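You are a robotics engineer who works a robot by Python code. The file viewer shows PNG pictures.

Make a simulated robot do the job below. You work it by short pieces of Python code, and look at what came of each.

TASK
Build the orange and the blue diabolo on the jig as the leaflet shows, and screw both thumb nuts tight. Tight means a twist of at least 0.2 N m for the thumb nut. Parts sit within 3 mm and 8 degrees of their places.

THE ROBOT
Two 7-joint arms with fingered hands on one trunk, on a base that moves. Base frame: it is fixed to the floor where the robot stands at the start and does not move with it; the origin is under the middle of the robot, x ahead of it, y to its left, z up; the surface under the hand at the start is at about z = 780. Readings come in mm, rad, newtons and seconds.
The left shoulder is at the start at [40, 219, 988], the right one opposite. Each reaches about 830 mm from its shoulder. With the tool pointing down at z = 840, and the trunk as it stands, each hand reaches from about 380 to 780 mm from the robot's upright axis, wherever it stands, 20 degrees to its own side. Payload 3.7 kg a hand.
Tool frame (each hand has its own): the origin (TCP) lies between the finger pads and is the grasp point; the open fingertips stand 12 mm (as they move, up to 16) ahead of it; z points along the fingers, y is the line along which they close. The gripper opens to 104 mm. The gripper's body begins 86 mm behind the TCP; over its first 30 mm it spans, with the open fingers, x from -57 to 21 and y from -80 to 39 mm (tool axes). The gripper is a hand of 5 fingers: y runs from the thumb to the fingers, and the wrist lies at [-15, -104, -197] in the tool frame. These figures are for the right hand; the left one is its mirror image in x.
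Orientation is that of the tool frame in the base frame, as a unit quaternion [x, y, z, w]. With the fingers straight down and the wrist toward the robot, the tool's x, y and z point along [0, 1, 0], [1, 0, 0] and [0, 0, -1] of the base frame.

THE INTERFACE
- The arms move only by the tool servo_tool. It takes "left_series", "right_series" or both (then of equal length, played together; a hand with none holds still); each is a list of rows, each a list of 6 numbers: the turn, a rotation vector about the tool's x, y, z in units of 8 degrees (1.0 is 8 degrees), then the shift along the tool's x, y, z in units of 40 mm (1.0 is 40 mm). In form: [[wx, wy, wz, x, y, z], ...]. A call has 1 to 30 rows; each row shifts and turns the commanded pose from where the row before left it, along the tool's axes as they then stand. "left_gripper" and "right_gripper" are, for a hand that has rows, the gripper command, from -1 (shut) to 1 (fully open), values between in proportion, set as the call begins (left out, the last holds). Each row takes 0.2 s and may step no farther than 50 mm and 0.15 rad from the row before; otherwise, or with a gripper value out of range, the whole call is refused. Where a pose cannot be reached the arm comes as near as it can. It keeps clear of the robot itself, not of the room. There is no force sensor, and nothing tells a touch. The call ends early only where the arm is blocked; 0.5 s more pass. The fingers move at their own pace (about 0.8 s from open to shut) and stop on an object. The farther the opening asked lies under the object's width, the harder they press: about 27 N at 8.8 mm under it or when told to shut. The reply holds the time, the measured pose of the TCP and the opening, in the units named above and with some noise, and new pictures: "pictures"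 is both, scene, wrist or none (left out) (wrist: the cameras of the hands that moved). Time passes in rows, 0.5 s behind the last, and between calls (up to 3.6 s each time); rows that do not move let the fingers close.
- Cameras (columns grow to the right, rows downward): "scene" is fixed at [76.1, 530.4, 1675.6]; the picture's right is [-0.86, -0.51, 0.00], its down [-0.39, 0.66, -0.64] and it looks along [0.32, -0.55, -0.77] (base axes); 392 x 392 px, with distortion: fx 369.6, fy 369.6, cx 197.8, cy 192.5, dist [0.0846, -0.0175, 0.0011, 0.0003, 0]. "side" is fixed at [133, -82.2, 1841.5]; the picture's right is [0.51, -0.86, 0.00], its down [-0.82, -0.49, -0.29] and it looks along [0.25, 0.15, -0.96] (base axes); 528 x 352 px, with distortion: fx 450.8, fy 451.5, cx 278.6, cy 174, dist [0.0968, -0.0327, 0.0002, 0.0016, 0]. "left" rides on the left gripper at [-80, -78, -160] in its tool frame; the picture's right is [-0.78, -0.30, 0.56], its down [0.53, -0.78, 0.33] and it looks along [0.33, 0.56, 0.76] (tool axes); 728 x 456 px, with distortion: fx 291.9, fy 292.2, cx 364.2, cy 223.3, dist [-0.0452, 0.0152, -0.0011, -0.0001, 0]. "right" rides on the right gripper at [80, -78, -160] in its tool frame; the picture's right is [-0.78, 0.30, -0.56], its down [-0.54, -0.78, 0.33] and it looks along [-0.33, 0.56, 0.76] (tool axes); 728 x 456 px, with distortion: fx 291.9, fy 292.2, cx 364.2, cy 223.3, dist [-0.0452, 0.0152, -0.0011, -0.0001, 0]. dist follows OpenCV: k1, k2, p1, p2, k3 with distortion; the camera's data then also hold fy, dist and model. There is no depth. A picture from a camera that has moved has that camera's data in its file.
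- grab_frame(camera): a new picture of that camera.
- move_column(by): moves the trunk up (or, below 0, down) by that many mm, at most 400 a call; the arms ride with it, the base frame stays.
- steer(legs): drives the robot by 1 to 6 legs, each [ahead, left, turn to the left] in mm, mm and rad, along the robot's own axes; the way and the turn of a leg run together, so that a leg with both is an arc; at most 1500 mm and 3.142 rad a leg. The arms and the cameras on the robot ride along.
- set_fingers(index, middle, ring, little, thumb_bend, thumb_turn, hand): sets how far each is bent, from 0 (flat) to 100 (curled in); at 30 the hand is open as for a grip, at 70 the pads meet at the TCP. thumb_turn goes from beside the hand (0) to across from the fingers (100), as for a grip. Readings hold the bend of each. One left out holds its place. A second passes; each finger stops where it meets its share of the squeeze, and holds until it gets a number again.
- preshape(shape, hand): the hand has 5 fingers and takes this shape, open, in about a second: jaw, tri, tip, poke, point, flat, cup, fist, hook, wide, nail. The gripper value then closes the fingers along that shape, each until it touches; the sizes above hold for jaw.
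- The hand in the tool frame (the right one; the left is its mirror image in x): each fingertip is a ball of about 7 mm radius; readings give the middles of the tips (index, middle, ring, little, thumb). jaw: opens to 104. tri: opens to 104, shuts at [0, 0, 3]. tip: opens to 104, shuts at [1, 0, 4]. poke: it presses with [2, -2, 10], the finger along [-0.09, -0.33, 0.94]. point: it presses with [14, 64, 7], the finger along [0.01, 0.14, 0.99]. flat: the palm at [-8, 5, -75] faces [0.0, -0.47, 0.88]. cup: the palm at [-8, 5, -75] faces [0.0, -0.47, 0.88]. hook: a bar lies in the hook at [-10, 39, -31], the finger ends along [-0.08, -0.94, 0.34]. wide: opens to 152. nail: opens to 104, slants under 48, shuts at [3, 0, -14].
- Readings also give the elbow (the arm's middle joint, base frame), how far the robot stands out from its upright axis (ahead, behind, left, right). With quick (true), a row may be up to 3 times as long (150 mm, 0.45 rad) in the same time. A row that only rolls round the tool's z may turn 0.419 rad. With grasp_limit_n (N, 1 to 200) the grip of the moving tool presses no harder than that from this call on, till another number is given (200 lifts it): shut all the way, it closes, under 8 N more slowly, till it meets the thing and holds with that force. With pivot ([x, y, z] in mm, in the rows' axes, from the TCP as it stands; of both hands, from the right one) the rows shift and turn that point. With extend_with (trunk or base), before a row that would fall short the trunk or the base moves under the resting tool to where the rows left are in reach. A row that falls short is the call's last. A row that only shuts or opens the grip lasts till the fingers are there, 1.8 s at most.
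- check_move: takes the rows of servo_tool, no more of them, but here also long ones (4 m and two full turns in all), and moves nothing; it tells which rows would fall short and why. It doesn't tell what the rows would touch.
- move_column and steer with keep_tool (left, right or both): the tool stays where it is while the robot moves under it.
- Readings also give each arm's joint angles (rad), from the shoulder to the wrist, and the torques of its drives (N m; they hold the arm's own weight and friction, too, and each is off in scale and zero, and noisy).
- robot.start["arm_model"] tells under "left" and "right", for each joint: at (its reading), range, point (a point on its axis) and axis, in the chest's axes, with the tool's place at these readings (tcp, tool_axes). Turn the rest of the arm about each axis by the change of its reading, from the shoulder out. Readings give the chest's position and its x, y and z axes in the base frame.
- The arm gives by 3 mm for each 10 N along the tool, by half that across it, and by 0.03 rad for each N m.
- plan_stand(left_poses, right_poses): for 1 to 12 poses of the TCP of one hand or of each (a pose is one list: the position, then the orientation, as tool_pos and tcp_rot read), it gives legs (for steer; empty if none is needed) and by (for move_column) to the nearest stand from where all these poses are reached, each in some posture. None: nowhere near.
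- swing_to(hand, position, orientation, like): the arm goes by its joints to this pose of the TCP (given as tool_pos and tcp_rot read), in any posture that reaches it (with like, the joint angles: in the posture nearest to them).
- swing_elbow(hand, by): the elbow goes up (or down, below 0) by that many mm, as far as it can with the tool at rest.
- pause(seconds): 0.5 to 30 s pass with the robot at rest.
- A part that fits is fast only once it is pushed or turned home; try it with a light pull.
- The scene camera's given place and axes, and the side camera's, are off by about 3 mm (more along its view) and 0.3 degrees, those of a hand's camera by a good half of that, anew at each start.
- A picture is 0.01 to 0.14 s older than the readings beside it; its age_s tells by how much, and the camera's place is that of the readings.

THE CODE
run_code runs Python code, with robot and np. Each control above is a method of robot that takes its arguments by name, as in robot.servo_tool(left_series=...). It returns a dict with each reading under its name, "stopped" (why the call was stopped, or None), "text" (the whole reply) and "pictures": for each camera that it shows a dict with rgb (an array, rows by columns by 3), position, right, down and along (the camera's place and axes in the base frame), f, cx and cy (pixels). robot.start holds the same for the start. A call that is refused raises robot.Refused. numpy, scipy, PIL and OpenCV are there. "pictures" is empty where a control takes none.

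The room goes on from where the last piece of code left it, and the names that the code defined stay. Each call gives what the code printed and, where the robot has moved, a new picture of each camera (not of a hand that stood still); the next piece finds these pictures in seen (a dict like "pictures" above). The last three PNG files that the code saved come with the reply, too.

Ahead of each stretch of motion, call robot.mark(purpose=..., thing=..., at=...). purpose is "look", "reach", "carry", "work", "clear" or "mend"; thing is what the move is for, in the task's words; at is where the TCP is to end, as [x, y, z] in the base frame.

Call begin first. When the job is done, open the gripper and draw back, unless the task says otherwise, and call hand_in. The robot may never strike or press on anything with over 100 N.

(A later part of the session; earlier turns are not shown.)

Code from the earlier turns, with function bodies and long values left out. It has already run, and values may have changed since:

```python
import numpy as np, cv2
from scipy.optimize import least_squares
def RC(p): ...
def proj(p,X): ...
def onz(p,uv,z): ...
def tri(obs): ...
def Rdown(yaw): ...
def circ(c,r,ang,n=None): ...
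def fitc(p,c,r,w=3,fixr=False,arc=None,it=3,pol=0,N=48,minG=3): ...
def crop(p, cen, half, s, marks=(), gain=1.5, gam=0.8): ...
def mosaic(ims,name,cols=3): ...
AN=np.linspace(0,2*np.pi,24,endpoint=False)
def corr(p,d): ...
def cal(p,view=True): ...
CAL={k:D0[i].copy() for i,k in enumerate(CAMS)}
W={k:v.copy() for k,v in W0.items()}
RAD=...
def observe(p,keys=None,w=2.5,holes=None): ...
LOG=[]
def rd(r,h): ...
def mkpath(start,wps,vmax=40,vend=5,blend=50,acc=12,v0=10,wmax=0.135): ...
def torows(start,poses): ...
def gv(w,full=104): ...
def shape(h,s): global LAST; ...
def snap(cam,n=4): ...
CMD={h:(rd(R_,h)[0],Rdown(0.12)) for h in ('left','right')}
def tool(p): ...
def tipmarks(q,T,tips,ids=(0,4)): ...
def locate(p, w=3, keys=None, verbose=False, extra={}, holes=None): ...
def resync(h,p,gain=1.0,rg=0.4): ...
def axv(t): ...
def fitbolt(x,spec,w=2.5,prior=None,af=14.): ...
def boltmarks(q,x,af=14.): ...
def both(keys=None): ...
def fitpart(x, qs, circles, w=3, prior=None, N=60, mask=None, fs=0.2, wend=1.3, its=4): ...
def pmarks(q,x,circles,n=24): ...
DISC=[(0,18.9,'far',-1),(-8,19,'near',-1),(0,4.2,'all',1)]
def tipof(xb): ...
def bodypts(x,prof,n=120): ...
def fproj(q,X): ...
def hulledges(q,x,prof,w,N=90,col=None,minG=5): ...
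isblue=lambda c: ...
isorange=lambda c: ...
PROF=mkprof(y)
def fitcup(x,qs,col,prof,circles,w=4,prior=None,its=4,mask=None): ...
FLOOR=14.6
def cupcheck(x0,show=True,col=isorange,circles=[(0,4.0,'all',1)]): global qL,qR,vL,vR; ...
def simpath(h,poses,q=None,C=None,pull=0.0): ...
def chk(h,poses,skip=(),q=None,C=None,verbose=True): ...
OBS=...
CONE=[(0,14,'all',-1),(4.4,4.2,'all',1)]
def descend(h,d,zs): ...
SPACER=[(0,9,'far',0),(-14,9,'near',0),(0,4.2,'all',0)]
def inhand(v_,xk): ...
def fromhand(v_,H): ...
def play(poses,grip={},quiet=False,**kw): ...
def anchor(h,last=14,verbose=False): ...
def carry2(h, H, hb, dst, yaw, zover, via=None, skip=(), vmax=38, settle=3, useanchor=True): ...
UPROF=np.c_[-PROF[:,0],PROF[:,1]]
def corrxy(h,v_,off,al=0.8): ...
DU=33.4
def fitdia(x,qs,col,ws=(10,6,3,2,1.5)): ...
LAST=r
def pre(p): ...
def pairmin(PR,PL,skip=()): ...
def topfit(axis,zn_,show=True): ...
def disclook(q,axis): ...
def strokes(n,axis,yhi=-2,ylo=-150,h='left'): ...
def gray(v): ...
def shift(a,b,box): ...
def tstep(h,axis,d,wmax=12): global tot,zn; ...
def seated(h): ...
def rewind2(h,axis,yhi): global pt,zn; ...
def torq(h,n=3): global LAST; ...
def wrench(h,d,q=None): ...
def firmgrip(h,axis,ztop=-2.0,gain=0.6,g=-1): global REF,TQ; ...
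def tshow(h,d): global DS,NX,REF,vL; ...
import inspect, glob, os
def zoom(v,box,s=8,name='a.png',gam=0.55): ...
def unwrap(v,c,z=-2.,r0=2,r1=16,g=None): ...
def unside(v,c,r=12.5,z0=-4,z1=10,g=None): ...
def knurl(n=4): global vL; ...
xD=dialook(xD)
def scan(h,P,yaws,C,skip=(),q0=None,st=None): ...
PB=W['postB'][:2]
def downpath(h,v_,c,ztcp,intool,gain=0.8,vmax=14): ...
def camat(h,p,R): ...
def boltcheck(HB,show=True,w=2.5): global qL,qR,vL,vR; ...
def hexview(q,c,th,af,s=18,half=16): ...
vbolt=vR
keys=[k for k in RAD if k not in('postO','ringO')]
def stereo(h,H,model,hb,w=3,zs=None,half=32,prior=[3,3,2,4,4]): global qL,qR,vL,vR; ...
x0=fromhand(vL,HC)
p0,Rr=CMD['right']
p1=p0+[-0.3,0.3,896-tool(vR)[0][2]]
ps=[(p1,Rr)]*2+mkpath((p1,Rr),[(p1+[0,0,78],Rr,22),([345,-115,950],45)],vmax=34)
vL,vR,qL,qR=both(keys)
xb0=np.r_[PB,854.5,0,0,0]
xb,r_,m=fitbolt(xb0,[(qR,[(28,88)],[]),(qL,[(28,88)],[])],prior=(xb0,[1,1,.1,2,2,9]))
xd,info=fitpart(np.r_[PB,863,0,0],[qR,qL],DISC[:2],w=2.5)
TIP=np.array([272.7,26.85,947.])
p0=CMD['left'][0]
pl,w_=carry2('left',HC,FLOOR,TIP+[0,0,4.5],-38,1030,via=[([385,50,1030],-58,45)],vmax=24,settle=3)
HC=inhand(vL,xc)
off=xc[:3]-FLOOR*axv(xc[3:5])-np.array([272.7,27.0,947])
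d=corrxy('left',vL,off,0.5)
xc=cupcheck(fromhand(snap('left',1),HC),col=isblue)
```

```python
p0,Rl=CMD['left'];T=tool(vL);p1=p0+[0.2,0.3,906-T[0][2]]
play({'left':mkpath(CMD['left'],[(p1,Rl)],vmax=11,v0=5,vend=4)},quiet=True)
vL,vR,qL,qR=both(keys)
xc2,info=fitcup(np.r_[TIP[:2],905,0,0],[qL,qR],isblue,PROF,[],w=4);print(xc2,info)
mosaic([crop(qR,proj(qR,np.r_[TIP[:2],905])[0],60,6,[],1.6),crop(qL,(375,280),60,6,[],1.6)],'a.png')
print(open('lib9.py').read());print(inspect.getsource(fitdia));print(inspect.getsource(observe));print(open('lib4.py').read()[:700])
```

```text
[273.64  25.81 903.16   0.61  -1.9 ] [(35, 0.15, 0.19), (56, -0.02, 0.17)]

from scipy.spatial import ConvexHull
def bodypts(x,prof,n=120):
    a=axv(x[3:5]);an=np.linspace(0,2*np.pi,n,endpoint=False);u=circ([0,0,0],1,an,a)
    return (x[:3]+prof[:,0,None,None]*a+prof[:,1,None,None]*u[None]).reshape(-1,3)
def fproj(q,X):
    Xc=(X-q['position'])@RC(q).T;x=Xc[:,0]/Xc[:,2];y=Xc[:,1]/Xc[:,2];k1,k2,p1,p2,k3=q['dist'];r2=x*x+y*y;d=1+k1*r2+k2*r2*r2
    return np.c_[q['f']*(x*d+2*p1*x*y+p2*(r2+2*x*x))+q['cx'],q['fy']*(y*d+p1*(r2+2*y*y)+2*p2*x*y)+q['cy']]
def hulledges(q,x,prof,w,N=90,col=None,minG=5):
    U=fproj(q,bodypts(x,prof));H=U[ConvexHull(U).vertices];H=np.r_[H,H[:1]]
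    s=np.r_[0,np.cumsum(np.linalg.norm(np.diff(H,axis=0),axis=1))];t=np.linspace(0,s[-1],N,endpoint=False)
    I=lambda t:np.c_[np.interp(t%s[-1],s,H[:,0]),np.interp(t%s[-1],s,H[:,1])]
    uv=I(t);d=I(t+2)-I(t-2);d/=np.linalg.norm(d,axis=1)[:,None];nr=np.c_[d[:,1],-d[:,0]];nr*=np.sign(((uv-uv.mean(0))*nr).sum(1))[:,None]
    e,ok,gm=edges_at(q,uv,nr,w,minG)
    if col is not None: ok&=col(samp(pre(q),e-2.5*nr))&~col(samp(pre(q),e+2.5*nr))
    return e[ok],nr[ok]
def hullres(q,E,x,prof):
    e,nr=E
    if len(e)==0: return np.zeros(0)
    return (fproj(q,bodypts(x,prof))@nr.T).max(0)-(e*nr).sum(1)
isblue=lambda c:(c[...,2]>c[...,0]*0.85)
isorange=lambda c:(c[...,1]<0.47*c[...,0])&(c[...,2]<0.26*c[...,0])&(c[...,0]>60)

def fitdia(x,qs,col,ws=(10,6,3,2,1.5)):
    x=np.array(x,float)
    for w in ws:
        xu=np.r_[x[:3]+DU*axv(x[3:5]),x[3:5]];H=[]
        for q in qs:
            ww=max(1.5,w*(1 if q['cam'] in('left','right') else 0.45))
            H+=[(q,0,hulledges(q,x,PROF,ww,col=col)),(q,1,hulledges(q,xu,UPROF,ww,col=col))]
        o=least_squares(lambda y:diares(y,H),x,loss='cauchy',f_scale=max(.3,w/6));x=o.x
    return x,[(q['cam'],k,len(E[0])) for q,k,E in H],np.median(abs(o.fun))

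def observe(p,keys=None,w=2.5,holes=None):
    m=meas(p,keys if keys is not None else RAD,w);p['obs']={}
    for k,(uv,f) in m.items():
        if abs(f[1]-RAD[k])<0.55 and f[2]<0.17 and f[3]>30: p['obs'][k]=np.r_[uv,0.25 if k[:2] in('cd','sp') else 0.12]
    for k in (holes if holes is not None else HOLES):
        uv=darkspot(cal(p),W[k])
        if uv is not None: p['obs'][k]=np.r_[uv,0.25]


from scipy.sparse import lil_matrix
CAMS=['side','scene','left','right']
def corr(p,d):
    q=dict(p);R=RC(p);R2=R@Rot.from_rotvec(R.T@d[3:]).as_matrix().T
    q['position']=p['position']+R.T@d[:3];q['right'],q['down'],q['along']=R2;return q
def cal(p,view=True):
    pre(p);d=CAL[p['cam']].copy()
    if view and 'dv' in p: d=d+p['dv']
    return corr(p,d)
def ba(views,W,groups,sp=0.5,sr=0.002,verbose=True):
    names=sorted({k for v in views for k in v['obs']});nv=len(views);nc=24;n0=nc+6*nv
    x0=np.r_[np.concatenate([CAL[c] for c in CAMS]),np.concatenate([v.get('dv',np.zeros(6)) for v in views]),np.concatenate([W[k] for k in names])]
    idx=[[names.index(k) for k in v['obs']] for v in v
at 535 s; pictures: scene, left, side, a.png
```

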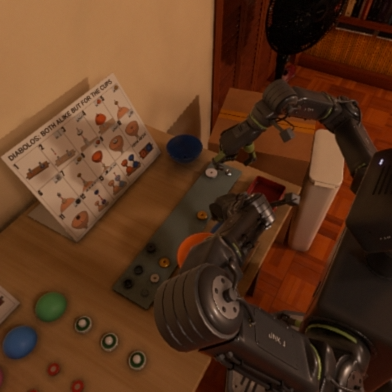

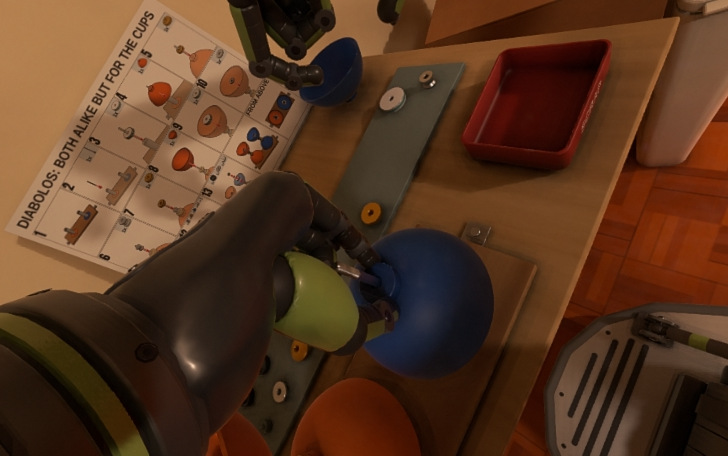

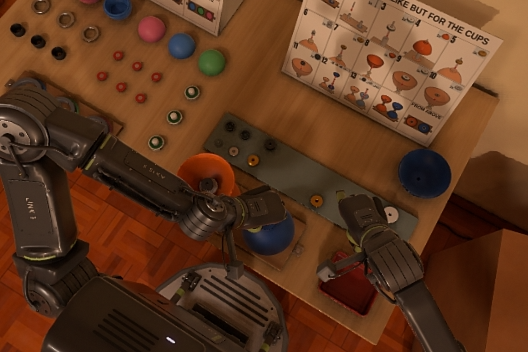

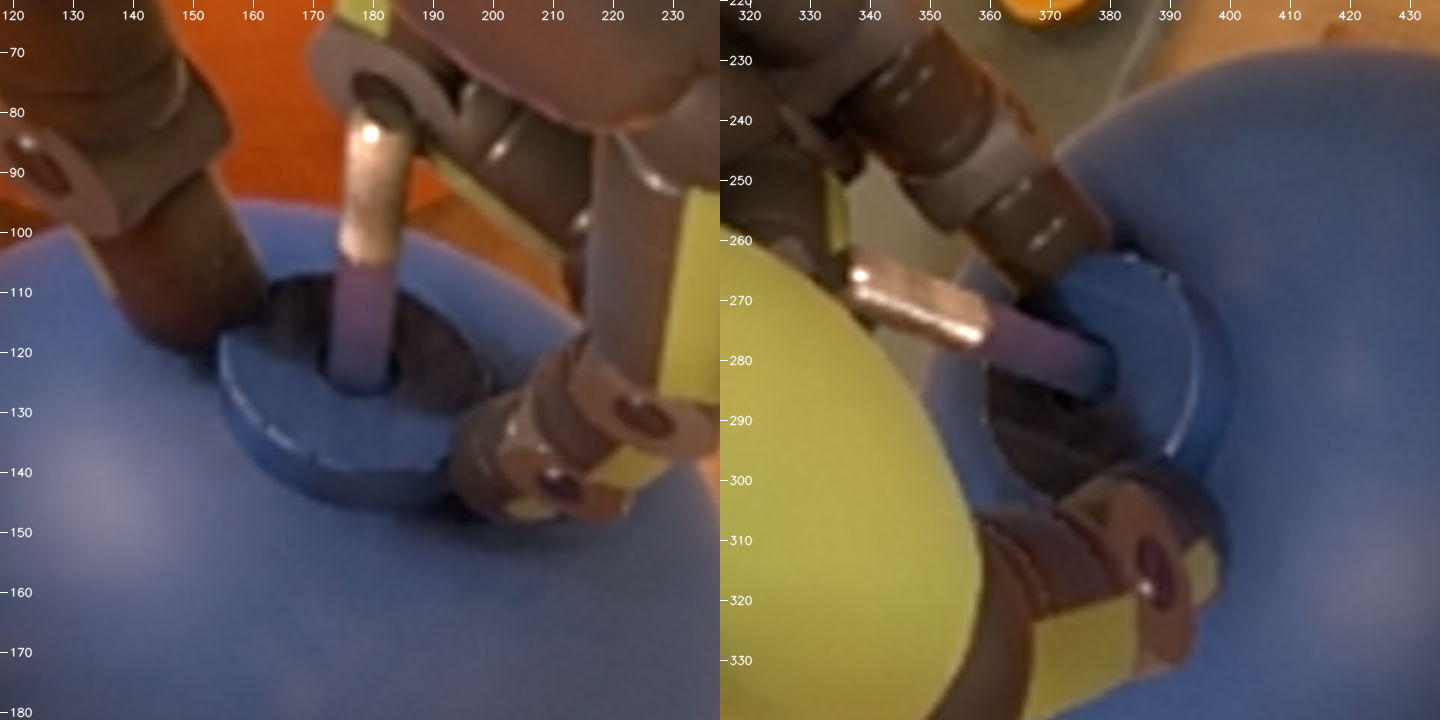

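```python
OBS['B']=(PB,'low')
CMD['left']=anchor('left');CMD['right']=anchor('right');p0,Rl=CMD['left']
Pc=np.r_[W['cd1'][:2],832]-Rdown(-105)@[-2.4,0.3,0]
pl=[(p0+[0,0,1],Rl),(p0+[0,0,3],Rl)]+mkpath((p0+[0,0,3],Rl),[(p0+[0,0,78],Rl,20),([385,70,990],-70,50),(np.r_[Pc[:2]+[6,0],960],-105,50),(Pc,-105)],vmax=34,vend=3)
Ps=np.r_[W['sp2'][:2],820]-Rdown(-18)@[3.0,0,0]
pr=mkpath(CMD['right'],[(Ps+[-12,20,85],-10,50),(Ps,-18)],vmax=26,vend=3,wmax=0.11)
n=max(len(pl),len(pr));pr=[CMD['right']]*(n-len(pr))+pr
print(len(pl),[p[0].round().tolist() for p in pl])
chk('left',pl[5:],q=simpath('left',pl[:5])[-1][0]);chk('right',pr);d,st=pairmin(pr,pl,skip=('B',))
print(robot.check_move(left_series=torows(CMD['left'],pl),right_series=torows(CMD['right'],pr))['text'][:100])
```

```text
19 [[275.0, 25.0, 906.0], [275.0, 25.0, 908.0], [275.0, 25.0, 924.0], [275.0, 25.0, 950.0], [281.0, 28.0, 981.0], [307.0, 38.0, 985.0], [333.0, 49.0, 987.0], [358.0, 59.0, 988.0], [377.0, 72.0, 987.0], [390.0, 87.0, 983.0], [397.0, 104.0, 977.0], [403.0, 122.0, 971.0], [409.0, 139.0, 960.0], [412.0, 150.0, 930.0], [411.0, 151.0, 897.0], [409.0, 151.0, 871.0], [408.0, 151.0, 851.0], [408.0, 151.0, 838.0], [408.0, 151.0, 832.0]]
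left rows 14 ikerr 0.0 margin 0.51 {'O': (27, 13, 44), 'B': (76, 0, 40), 'arm': (77,), 'table': (121, 13, 4)}
right rows 19 ikerr 0.0 margin 0.16 {'blUp': (68, 18, 37), 'arm': (87,), 'table': (91, 18, 8), 'B': (148, 18, 45)}
rows 19 arms 77 R 68 blUp L 27 O margins 0.16 0.28 ik 0.0 steps [0.1  0.13]
every row is in reach
left fingertips at the last pose, as now bent (base frame): [[403.0, 137.0, 82
at 535 s; pictures: scene, side
```

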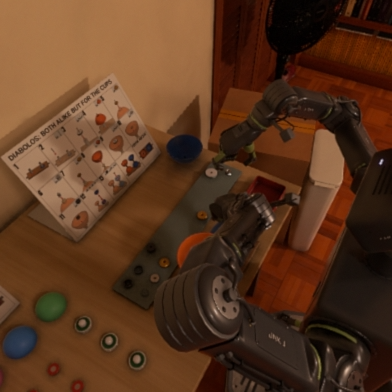

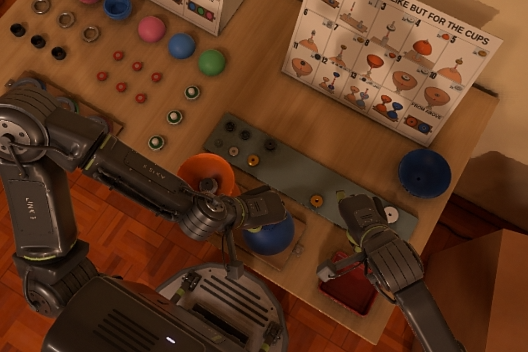

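```python
robot.mark(purpose='reach',thing='domed brass cone and spacer for the blue diabolo',at=[408,151,780])
play({'left':pl,'right':pr},{'left':gv(46),'right':gv(34)})
shape('left','nail')
if 'ringB' in RAD: del RAD['ringB']
if 'postB' in RAD: del RAD['postB']
keys=[k for k in RAD if k not in('postO','ringO')]
vL,vR,qL,qR=both(keys);print(list(vL['obs']),list(vR['obs']))
TL=tool(vL);TR=tool(vR)
fR=fitc(qR,W['sp2'],9,2.5);print('R',TR[0],fR,TR[1].T@(fR[0]-TR[0]))
fL=fitc(qL,W['cd1'],14,2.5);print('L',TL[0],fL,TL[1].T@(fL[0]-TL[0]))
mosaic([crop(qL,(385,285),60,7,tipmarks(qL,TL,vL['tips'])+[proj(qL,circ(fL[0],14,AN))],2),crop(qR,(355,275),60,7,tipmarks(qR,TR,vR['tips'])+[proj(qR,circ(fR[0],9,AN))],1.8)],'a.png')
```

```text
left pos [405.8 151.2 830.2] yaw -105.2 tilt [ 0.23 -0.03] err [-1.71 -0.23 -1.8 ] w 46.5 q [ 1.69  0.65 -1.62  1.51  2.21 -1.24 -1.06]
   tips [[-0.2, 29.2, 3.2], [8.8, -4.0, -48.4], [25.4, -7.4, -55.9], [36.2, -8.2, -62.7], [0.7, -31.4, 2.7]] bend [52.0, 93.0, 95.0, 96.0, 52.0, 100.0]
right pos [ 406.7 -230.7  819.5] yaw -17.8 tilt [-0.03 -0.16] err [-1.07 -0.73 -0.5 ] w 33.8 q [ 1.32  1.14 -1.18  2.13 -2.18  1.56 -1.93]
   tips [[2.2, 24.3, -14.6], [-9.1, -4.5, -47.3], [-25.6, -7.3, -55.5], [-36.0, -7.4, -62.4], [2.0, -25.4, -15.2]] bend [69.0, 93.0, 95.0, 96.0, 50.0, 100.0]
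left pos [405.9 151.2 830.5] yaw -105.2 tilt [ 0.23 -0.03] err [-1.61 -0.23 -1.5 ] w 97.7 q [ 1.69  0.65 -1.62  1.51  2.21 -1.24 -1.06]
   tips [[0.0, 58.2, 1.5], [9.4, -4.3, -47.1], [25.4, -7.4, -55.9], [36.2, -8.2, -62.7], [0.4, -58.3, 1.0]] bend [30.0, 93.0, 95.0, 96.0, 35.0, 98.0]
['w4', 'cf2', 'sp2', 'cd1'] ['w4']
R [ 406.91 -229.51  820.72] (array([ 408.28, -227.27,  801.79]), np.float64(9.13663006001863), np.float64(0.22021977113546032), 44) [ 2.53  0.69 18.93]
L [406.3  151.82 830.61] (array([405.18, 151.62, 793.31]), np.float64(13.94743869595938), np.float64(0.10184303369247055), 48) [-1.07  0.51 37.3 ]
at 541 s; pictures: scene, right, left, side, a.png
```

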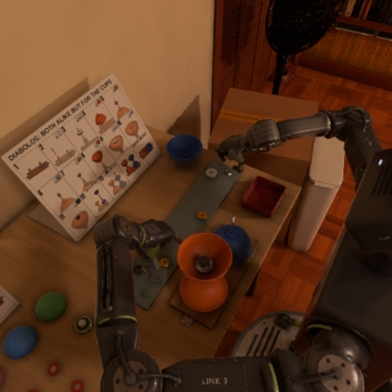

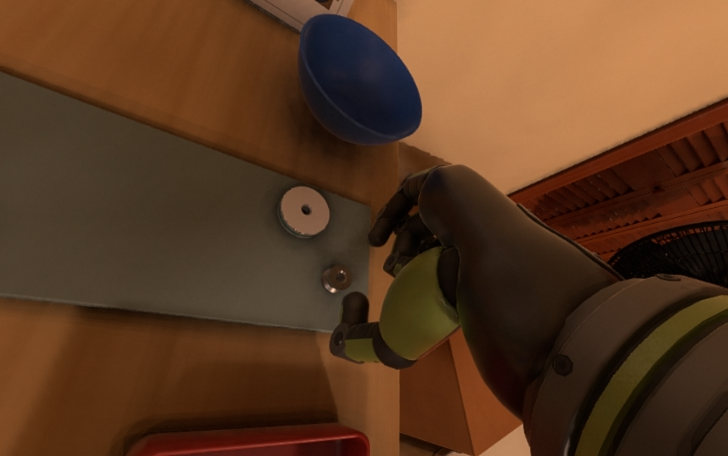

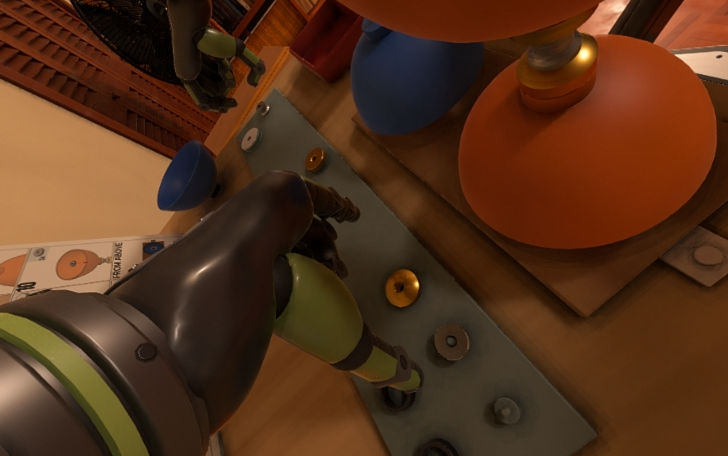

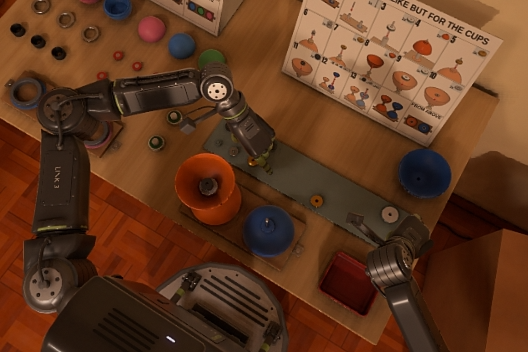

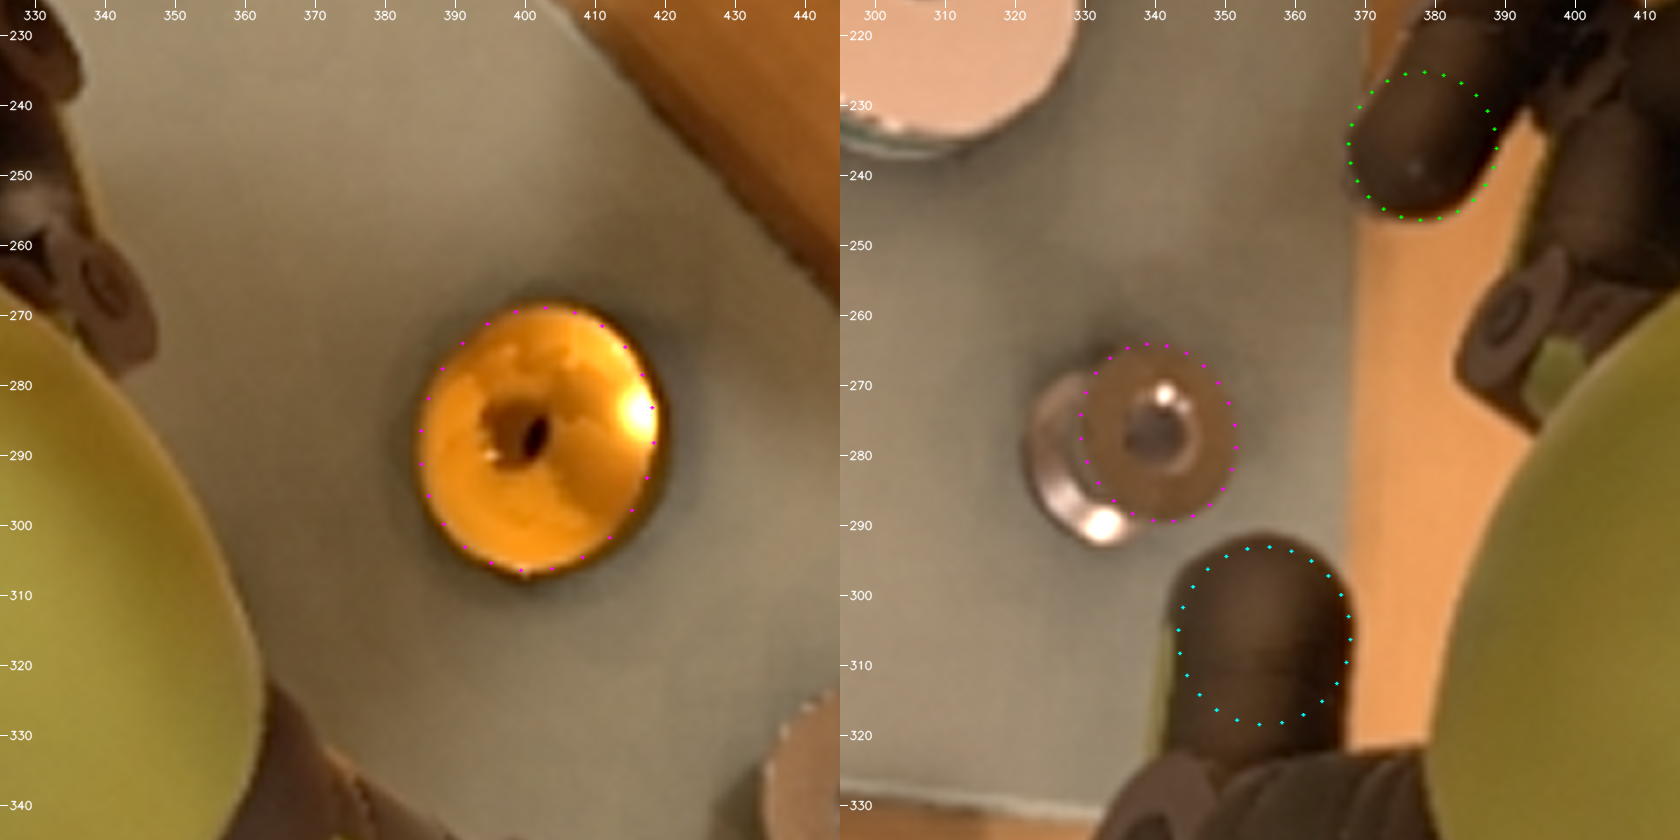

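```python
ccd=fL[0].copy();csp=fR[0].copy()
resync('left',vL,0.6,0.3);p0,Rl=CMD['left'];R1=Rdown(-115);P=np.r_[ccd[:2],781]-R1@[-2.4,0.3,0]
pl=[(p0+(P-p0)*[a,a,b],Rdown(-105-10*a)) for a,b in((.35,.04),(.75,.12),(1,.28),(1,.52),(1,.76),(1,.92),(1,1))]
pr=downpath('right',vR,csp,782.5,[3.2,-0.2],gain=0.6,vmax=10)
pr=[CMD['right']]*(len(pl)-len(pr))+pr
pairmin(pr,pl)
play({'left':pl,'right':pr},{'left':gv(38),'right':gv(28)})
vL,vR,qL,qR=both(keys);print(list(vL['obs']),list(vR['obs']))
TL=tool(vL);TR=tool(vR)
fR=fitc(qR,W['sp2'],9,2.5,fixr=True,arc=None);ctR=TR[1].T@(fR[0]-TR[0]);print('R',TR[0],fR,ctR)
fL=fitc(qL,W['cd1'],14,2.5,fixr=True);ctL=TL[1].T@(fL[0]-TL[0]);print('L',TL[0],fL,ctL)
mosaic([crop(qL,(375,285),60,7,tipmarks(qL,TL,vL['tips'])+[proj(qL,circ(fL[0],14,AN))],2),crop(qR,(355,275),60,7,tipmarks(qR,TR,vR['tips'])+[proj(qR,circ(fR[0],9,AN))],1.8)],'a.png')
```

```text
rows 7 arms 219 R 51 blUp L 32 O margins 0.39 0.63 ik 0.0 steps [0.   0.07]
left pos [408.9 150.9 783. ] yaw -114.8 tilt [ 0.11 -0.02] err [1.42 0.03 2.  ] w 38.5 q [ 1.61  0.59 -1.64  1.42  2.22 -1.3  -1.28]
   tips [[-1.6, 26.0, -13.6], [9.4, -4.3, -47.1], [25.4, -6.8, -55.3], [36.2, -7.6, -60.8], [-1.6, -27.6, -15.2]] bend [66.0, 93.0, 95.0, 96.0, 44.0, 100.0]
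right pos [ 408.8 -231.4  781.8] yaw -17.8 tilt [-0.03 -0.16] err [ 1.31 -1.03 -0.7 ] w 28.6 q [ 1.25  1.14 -1.22  2.12 -2.26  1.49 -1.9 ]
   tips [[1.0, 22.2, -14.4], [-9.1, -4.5, -47.3], [-25.6, -7.3, -55.5], [-36.0, -7.4, -62.4], [1.4, -21.9, -16.2]] bend [71.0, 93.0, 95.0, 96.0, 50.0, 100.0]
['w4', 'sp2', 'cd1', 'nut1'] ['w4', 'sp2']
R [ 408.92 -230.15  782.41] (array([ 408.57, -227.26,  801.79]), 9, np.float64(0.10511187023258034), 45) [  2.67  -1.26 -19.37]
L [408.59 151.39 782.62] (array([405.07, 151.98, 793.31]), 14, np.float64(0.10263479730787199), 45) [ -3.44   0.98 -10.69]
at 543 s; pictures: scene, right, left, side, a.png
```

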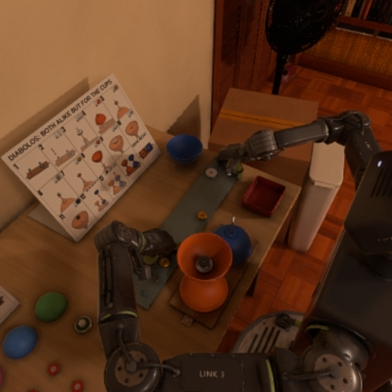

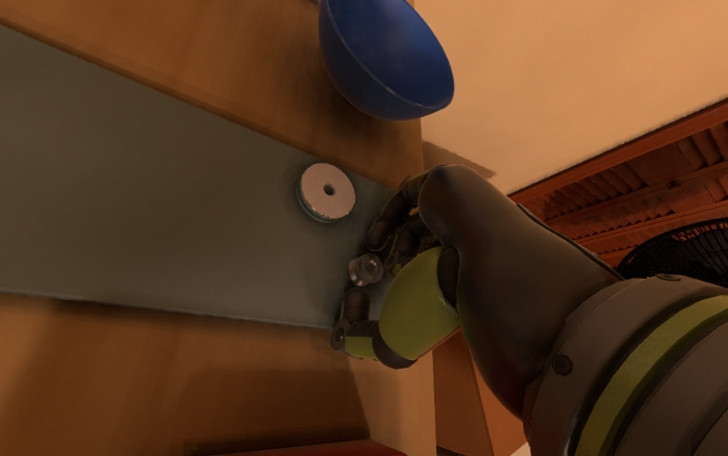

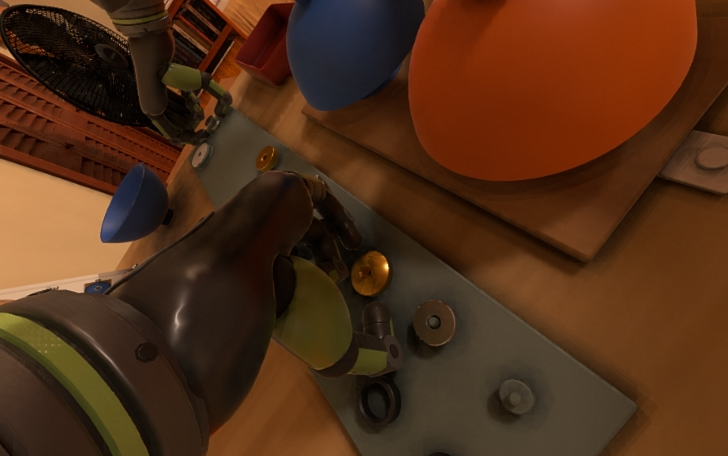

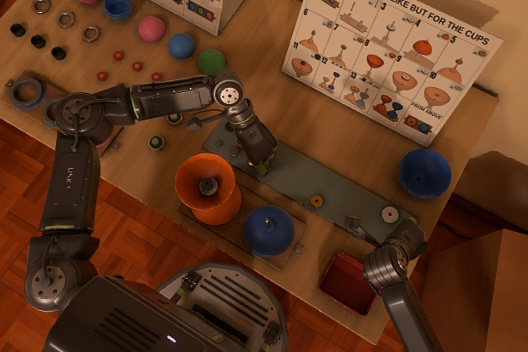

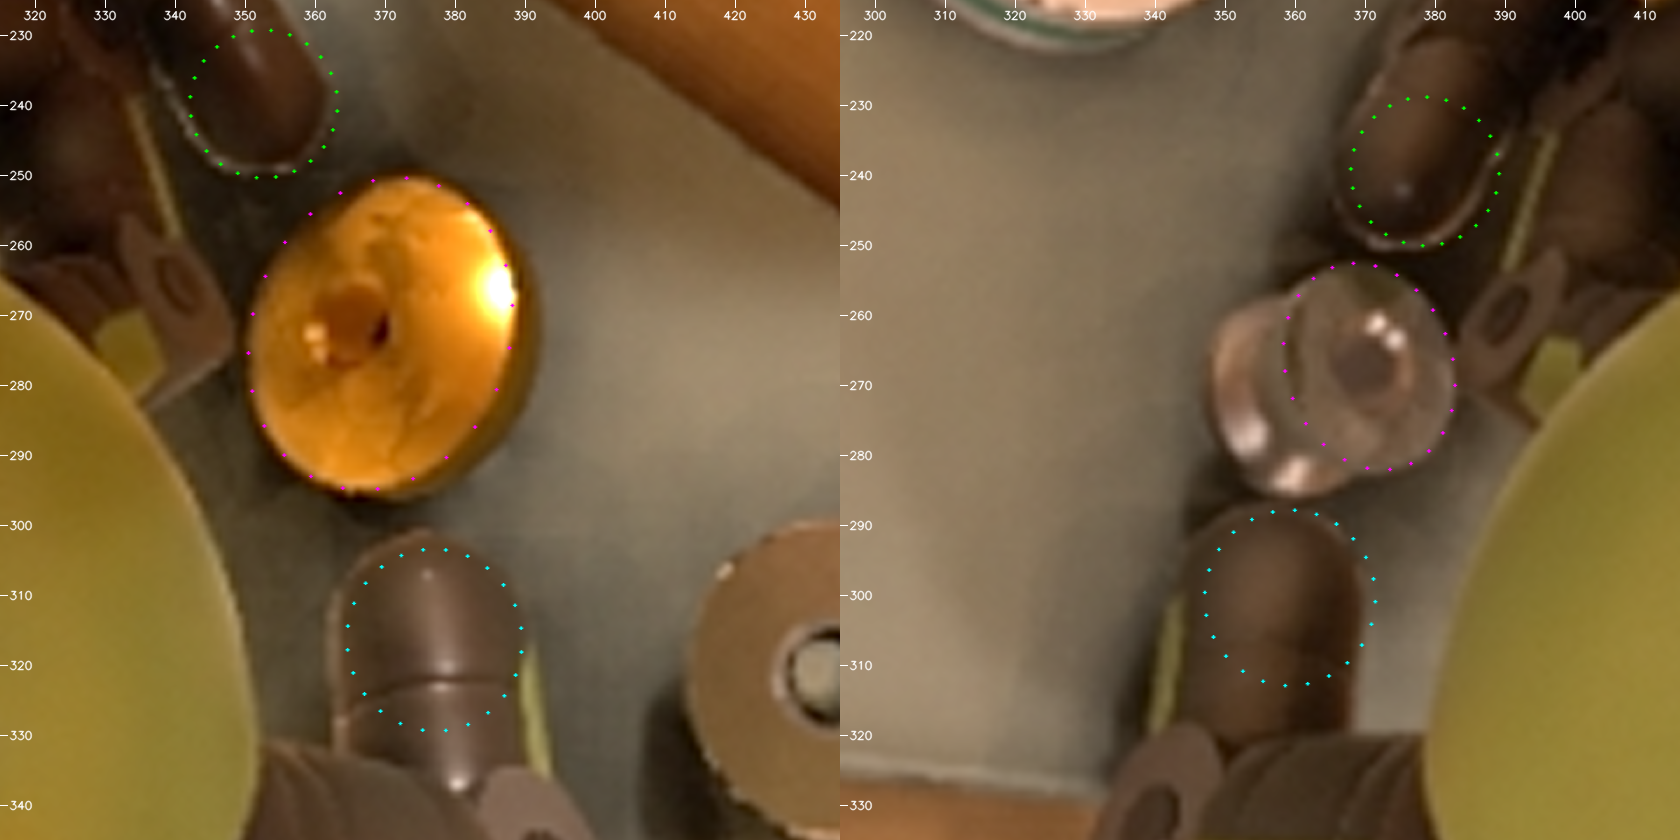

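```python
pL,RL=CMD['left'];pR,RR=CMD['right']
pL1=pL+RL@np.array([-0.3,0.7,1.2]);pR1=pR+RR@np.array([-0.3,-0.5,-1.5])
play({'left':[(pL1,RL)]*6,'right':[(pR1,RR)]*6},{'left':-1,'right':-1},grasp_limit_n=6)
gL,gR=snap('left'),snap('right')
ok=22<LAST['left_width']<32 and 8<LAST['right_width']<20
if ok:
    robot.mark(purpose='carry',thing='domed brass cone onto the blue bolt',at=[273,27,905])
    play({'left':[(pL1+[0,0,z],RL) for z in (5,13,21,29)],'right':[(pR1+[0,0,z],RR) for z in (5,13,21,29)]})
    del RAD['cd1'],RAD['sp2'];keys=[k for k in RAD if k not in('postO','ringO')]
vL,vR,qL,qR=both(keys);TL=tool(vL);TR=tool(vR)
mosaic([crop(cal(gL),(370,275),45,6.6,[],2),crop(qL,(370,275),45,6.6,[],2),crop(cal(gR),(365,275),45,6.6,[],2),crop(qR,(365,275),45,6.6,[],2)],'a.png',2)
```

```text
left pos [409.6 151.9 780.6] yaw -114.7 tilt [-0.11  0.02] err [2.69 1.53 0.8 ] w 20.4 q [ 1.6   0.59 -1.64  1.41  2.22 -1.3  -1.28]
   tips [[-3.0, 16.0, -13.9], [9.4, -3.8, -49.7], [24.9, -6.5, -58.4], [35.0, -8.2, -63.3], [-2.1, -20.9, -14.7]] bend [73.0, 95.0, 97.0, 98.0, 50.0, 100.0]
right pos [ 409.  -230.7  784.2] yaw -17.8 tilt [-0.03 -0.16] err [ 2.08 -0.19  0.2 ] w 10.7 q [ 1.25  1.14 -1.21  2.13 -2.26  1.49 -1.9 ]
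   tips [[3.8, 9.7, -13.5], [-9.3, -3.8, -49.8], [-25.4, -6.7, -57.8], [-36.3, -8.4, -63.7], [3.0, -18.5, -15.6]] bend [75.0, 95.0, 97.0, 98.0, 50.0, 100.0]
at 545 s; pictures: scene, right, left, side, a.png
```

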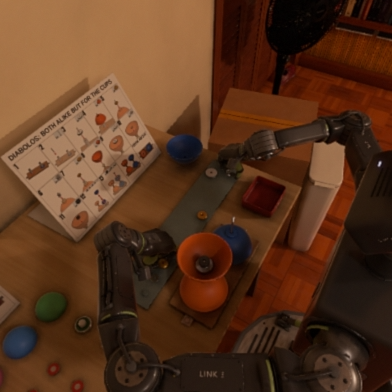

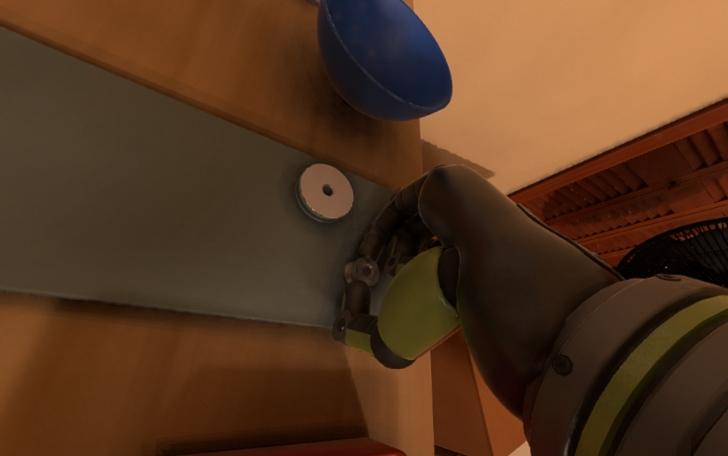

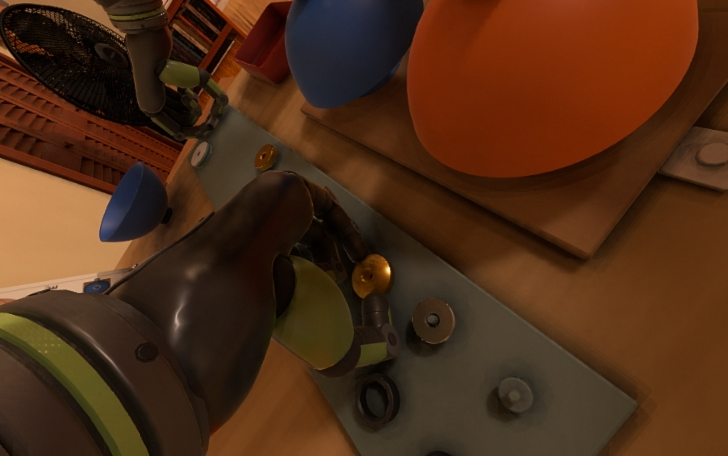

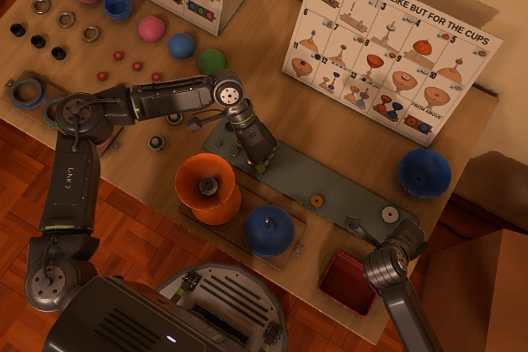

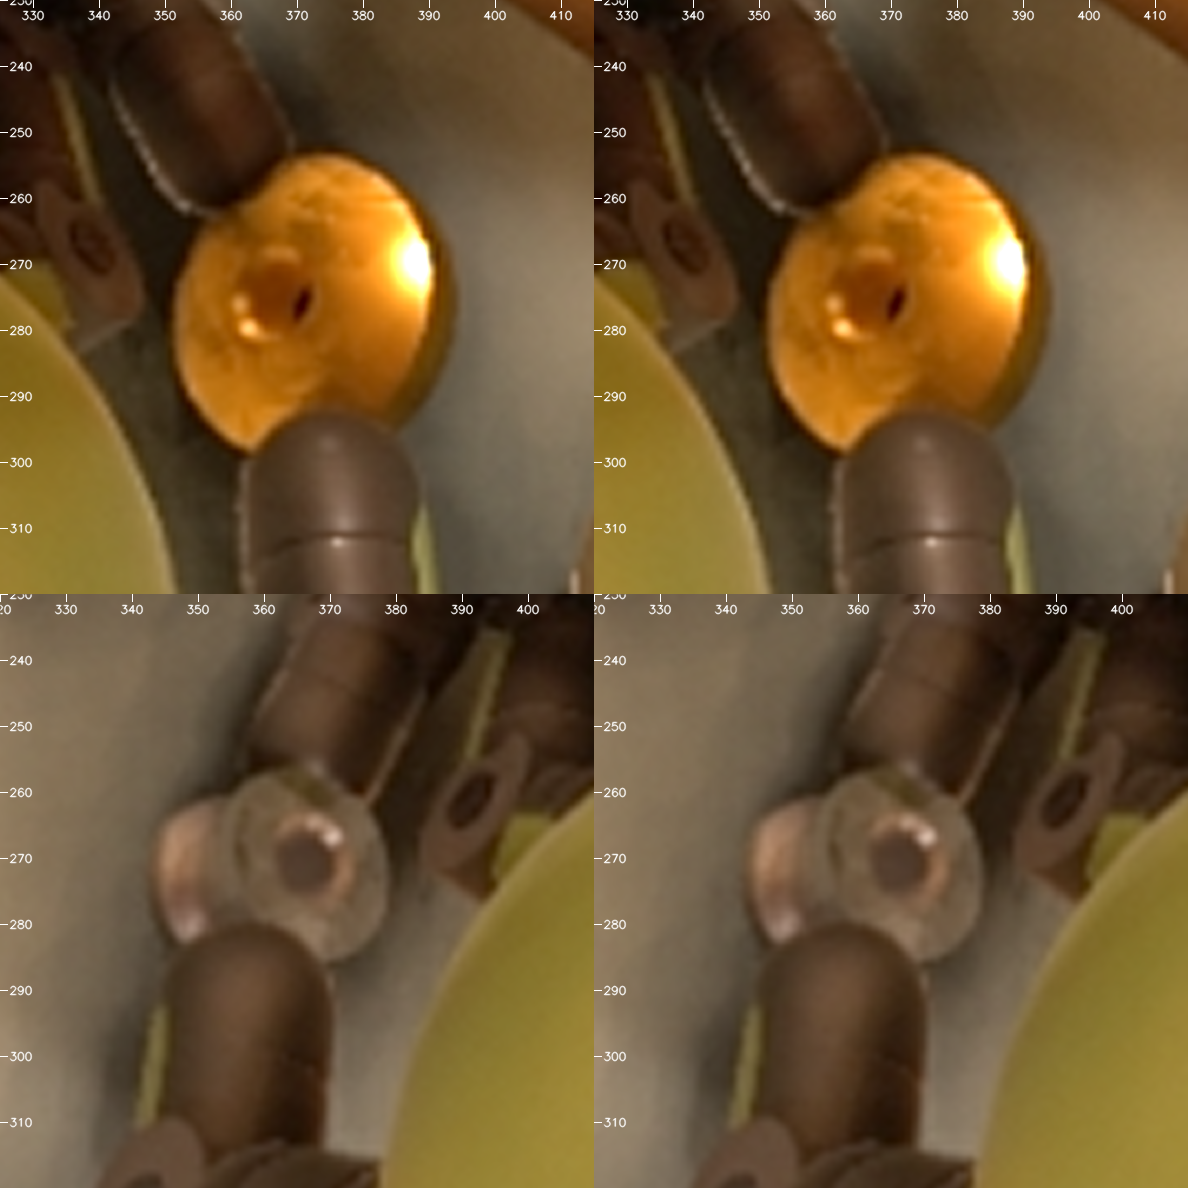

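```python
for l in LOG[:110]:
    p=rd(l,'right')[0]
    if (np.linalg.norm(p[:2]-W['cd2'][:2])<8 or np.linalg.norm(p[:2]-W['cf1'][:2])<8 or np.linalg.norm(p[:2]-W['sp1'][:2])<8) and p[2]<830: print(round(l['time_s']),p,l['right_width'],l['right_fingertips'][0],l['right_fingertips'][4])
x0=np.r_[W['cd1'],0,0];xk,info=fitpart(x0,[qL],CONE,w=2.5,prior=(x0,[3,3,1,4,4]));print(xk,info,inhand(vL,xk),TL[0])
```

```text
58 [389.3  97.4 809.6] 41.1 [2.4, 27.9, -13.7] [1.9, -27.7, -15.0]
59 [390.8  99.7 780.8] 41.1 [2.2, 28.0, -14.1] [1.9, -27.7, -15.0]
61 [390.   99.4 779.9] 23.2 [3.8, 18.8, -13.5] [2.8, -19.6, -14.7]
62 [389.2  97.1 807.1] 22.2 [3.8, 18.8, -13.5] [2.8, -19.6, -14.7]
72 [ 410.1 -139.9  816.9] 40.6 [2.1, 26.9, -14.5] [0.8, -28.4, -14.6]
73 [ 411.5 -141.2  785. ] 28.2 [3.4, 18.6, -15.1] [2.1, -21.0, -16.4]
75 [ 410.  -140.8  785.3] 13.7 [3.6, 13.3, -15.0] [3.8, -15.0, -15.9]
77 [ 410.3 -143.   810.1] 13.8 [3.2, 13.0, -14.8] [3.8, -15.0, -15.9]
89 [392.4  41.1 813.8] 40.9 [0.4, 27.4, -14.8] [0.4, -27.9, -15.0]
90 [393.6  41.1 781.3] 36.6 [1.7, 25.9, -14.4] [0.4, -26.3, -15.0]
92 [393.3  41.4 782.3] 21.5 [3.0, 17.4, -12.7] [2.0, -20.7, -14.6]
94 [393.5  40.3 810.9] 21.2 [3.0, 17.4, -12.7] [2.0, -20.7, -14.6]
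[405.31 151.81 793.19  -2.36  -3.32] [(0, 0, 14, 33, 0.01, 0.25), (0, 4.4, 4.2, 1, 1.1, 1.1)] (array([ 6.11, 15.57, -7.89]), array([-0.01,  0.07, -1.  ])) [406.37 168.47 785.22]
at 545 s; pictures: none, as the robot has not moved
```

```python
print(DU)
BODIES={'Olow':(xD.copy(),PROF,isorange),'Oup':(np.r_[xD[:3]+DU*axv(xD[3:5]),xD[3:5]],UPROF,isorange)}
def visible(q,x,prof):
    Xc=(bodypts(x,prof,24)-q['position'])@RC(q).T
    if Xc[:,2].min()<25: return False
    t=Xc[:,:2]/Xc[:,2:];return (np.abs(t).max(0)<[2.6,2.0]).all() and (np.abs(t)<[1.25,.78]).all(1).mean()>0.15
_locate_old=locate
def locate(p,w=3,keys=None,verbose=False,extra={},holes=None):
    p['dv']=np.zeros(6);lite={k:p[k] for k in ('position','right','down','along','f','fy','cx','cy','dist')};Hh,Ww=p['rgb'].shape[:2]
    for it in range(3):
        ww=(w,2.0,1.5)[it];observe(p,keys,ww,holes);q=cal(p)
        p['obs']={k:o for k,o in p['obs'].items() if np.linalg.norm(proj(q,W[k])[0]-o[:2])<(3.2,2.2,1.5)[it]};p['obs'].update(extra)
        Hs=[]
        for k,(x,prof,col) in BODIES.items():
            if not visible(q,x,prof): continue
            e,nr=hulledges(q,x,prof,ww+(1.5 if it==0 else 0),N=80,col=col)
            ok=(e[:,0]>4)&(e[:,0]<Ww-5)&(e[:,1]>4)&(e[:,1]<Hh-5)
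            if ok.sum()>=8: Hs.append((k,(e[ok],nr[ok]),bodypts(x,prof,90)))
        X=np.array([W[k] for k in p['obs']]).reshape(-1,3);O=np.array(list(p['obs'].values())).reshape(-1,3)
        def f(dv):
            q=corr(lite,CAL[p['cam']]+dv);o=[dv/np.array([.7]*3+[.002]*3)]
            if len(X): o.append(((proj(q,X)-O[:,:2])/O[:,2:]).ravel())
            for k,(e,nr),B in Hs: o.append(((fproj(q,B)@nr.T).max(0)-(e*nr).sum(1))/0.9)
            return np.concatenate(o)
        o=least_squares(f,p['dv'],loss='soft_l1',f_scale=1.0,x_scale=[1]*3+[.003]*3);p['dv']=o.x
    p['hull']={k:len(E[0]) for k,E,B in Hs}
    if verbose:
        q=cal(p);e=np.linalg.norm(proj(q,X)-O[:,:2],axis=1) if len(X) else []
        print('locate',p['cam'],p['dv']*[1,1,1,1e3,1e3,1e3],{k:float(round(a,2)) for k,a in zip(p['obs'],e)},{k:(len(E[0]),float(np.round(np.median((fproj(q,B)@E[1].T).max(0)-(E[0]*E[1]).sum(1)),2))) for k,E,B in Hs})
for v_ in (vbolt,vL,vR,gL):
    T0=tool(v_)[0];locate(v_,keys=keys,verbose=True);print('  ',T0,tool(v_)[0],v_['pose'][0])
qL=cal(vL);print(onz(cal(vbolt),np.array([174.,150.]),855))
xB0=np.r_[PB,878,0,0];qS=cal(snap('side',3));qC=cal(snap('scene',3))
xB,info=fitcup(xB0,[qL,qS,qC],isblue,PROF,[],w=3);print(xB,info)
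x0=np.r_[W['cd1'],0,0];xk,info=fitpart(x0,[qL],CONE,w=2.5,prior=(x0,[3,3,1,4,4]));print(xk,info,inhand(vL,xk))
```

```text
33.4
locate right [ 0.96 -0.38  1.09  0.22  1.6   0.6 ] {'sw2': 0.12, 'sp2': 0.07, 'cd1': 0.53, 'nut1': 0.46} {'Olow': (43, -0.12)}
   [ 345.97 -115.81  935.09] [ 345.41 -115.23  935.6 ] [ 344.6 -116.1  934.8]
locate left [ 0.53 -0.33 -0.31 -1.14  0.05 -1.2 ] {'w4': 0.02} {'Olow': (40, -0.07)}
   [406.37 168.47 785.22] [408.84 151.56 782.28] [409.6 151.9 780.6]
locate right [-0.97  0.3  -0.04 -0.42 -0.96 -0.15] {'w4': 0.01} {}
   [ 408.32 -230.19  784.21] [ 408.32 -230.2   784.19] [ 409.  -230.7  784.2]
locate left [ 0.5  -0.32 -0.36 -1.13  0.15 -1.24] {'w4': 0.02} {'Olow': (41, -0.06)}
   [409.3  151.04 782.3 ] [408.85 151.59 782.32] [409.6 151.9 780.6]
[272.96  26.63 855.  ]
[273.01  27.87 878.09   0.03   0.31] [(36, -0.06, 0.15), (73, -0.09, 0.18), (43, 0.41, 0.41)]
[407.63 147.51 783.71 -12.1   -2.53] [(0, 0, 14, 39, -0.03, 0.31), (0, 4.4, 4.2, 10, -0.06, 0.13)] (array([ 0.6 ,  4.18, -1.44]), array([-0.17,  0.12, -0.98]))
at 545 s; pictures: none, as the robot has not moved
```

```python
robot.mark(purpose='carry',thing='domed brass cone onto the blue bolt',at=[273,27,905])
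play({'left':[(pL1+[0,0,z],RL) for z in (5,13,21,29)],'right':[(pR1+[0,0,z],RR) for z in (5,13,21,29)]})
del RAD['cd1'],RAD['sp2'];keys=[k for k in RAD if k not in('postO','ringO')]
vL,vR,qL,qR=both(keys);TL=tool(vL);TR=tool(vR)
x0=np.r_[TL[0]+TL[1]@[-3.3,-1,-11],0,0];xk,info=fitpart(x0,[qL],CONE,w=2.5,prior=(x0,[3,3,.05,2,2]));HL=inhand(vL,xk);print(xk,info,HL)
x0=np.r_[TR[0]+TR[1]@[3.3,-2.5,-17.6],0,0];xs,info=fitpart(x0,[qR],SPACER,w=2.5,prior=(x0,[3,3,.05,3,3]));HS=inhand(vR,xs);print(xs,info,HS)
mosaic([crop(qL,(370,275),40,9,pmarks(qL,xk,CONE),2),crop(qR,(365,275),40,9,pmarks(qR,xs,SPACER),2)],'a.png',2)
```

```text
left pos [405.6 149.3 810.1] yaw -115.0 tilt [-0.02 -0.11] err [-1.31 -1.07  1.3 ] w 20.5 q [ 1.64  0.59 -1.61  1.42  2.24 -1.34 -1.24]
   tips [[-3.0, 16.0, -13.9], [8.9, -2.2, -58.9], [25.2, -4.5, -64.4], [37.1, -5.8, -71.3], [-1.9, -22.3, -15.1]] bend [73.0, 100.0, 100.0, 100.0, 50.0, 100.0]
right pos [ 406.7 -231.8  811.5] yaw -17.8 tilt [-0.03 -0.16] err [-0.22 -1.29 -1.5 ] w 10.1 q [ 1.31  1.14 -1.18  2.13 -2.19  1.55 -1.92]
   tips [[3.8, 9.7, -13.5], [-8.7, -2.8, -57.6], [-25.4, -5.4, -65.6], [-36.8, -4.8, -69.7], [3.1, -17.0, -14.9]] bend [74.0, 100.0, 100.0, 100.0, 50.0, 100.0]
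[403.4  153.32 820.79  -0.29   3.39] [(0, 0, 14, 41, 0.03, 0.08), (0, 4.4, 4.2, 11, -0.09, 0.59)] (array([ -4.5,  -2.5, -11. ]), array([-0.03, -0.05, -1.  ]))
[ 404.68 -226.33  830.29    5.39   -4.06] [(0, 0, 9, 17, 0.29, 0.29), (0, -14, 9, 9, 0.24, 0.24), (0, 0, 4.2, 22, -0.38, 0.43)] (array([  3.45,  -2.97, -17.6 ]), array([-0.04,  0.11, -0.99]))
at 546 s; pictures: scene, right, left, side, a.png
```

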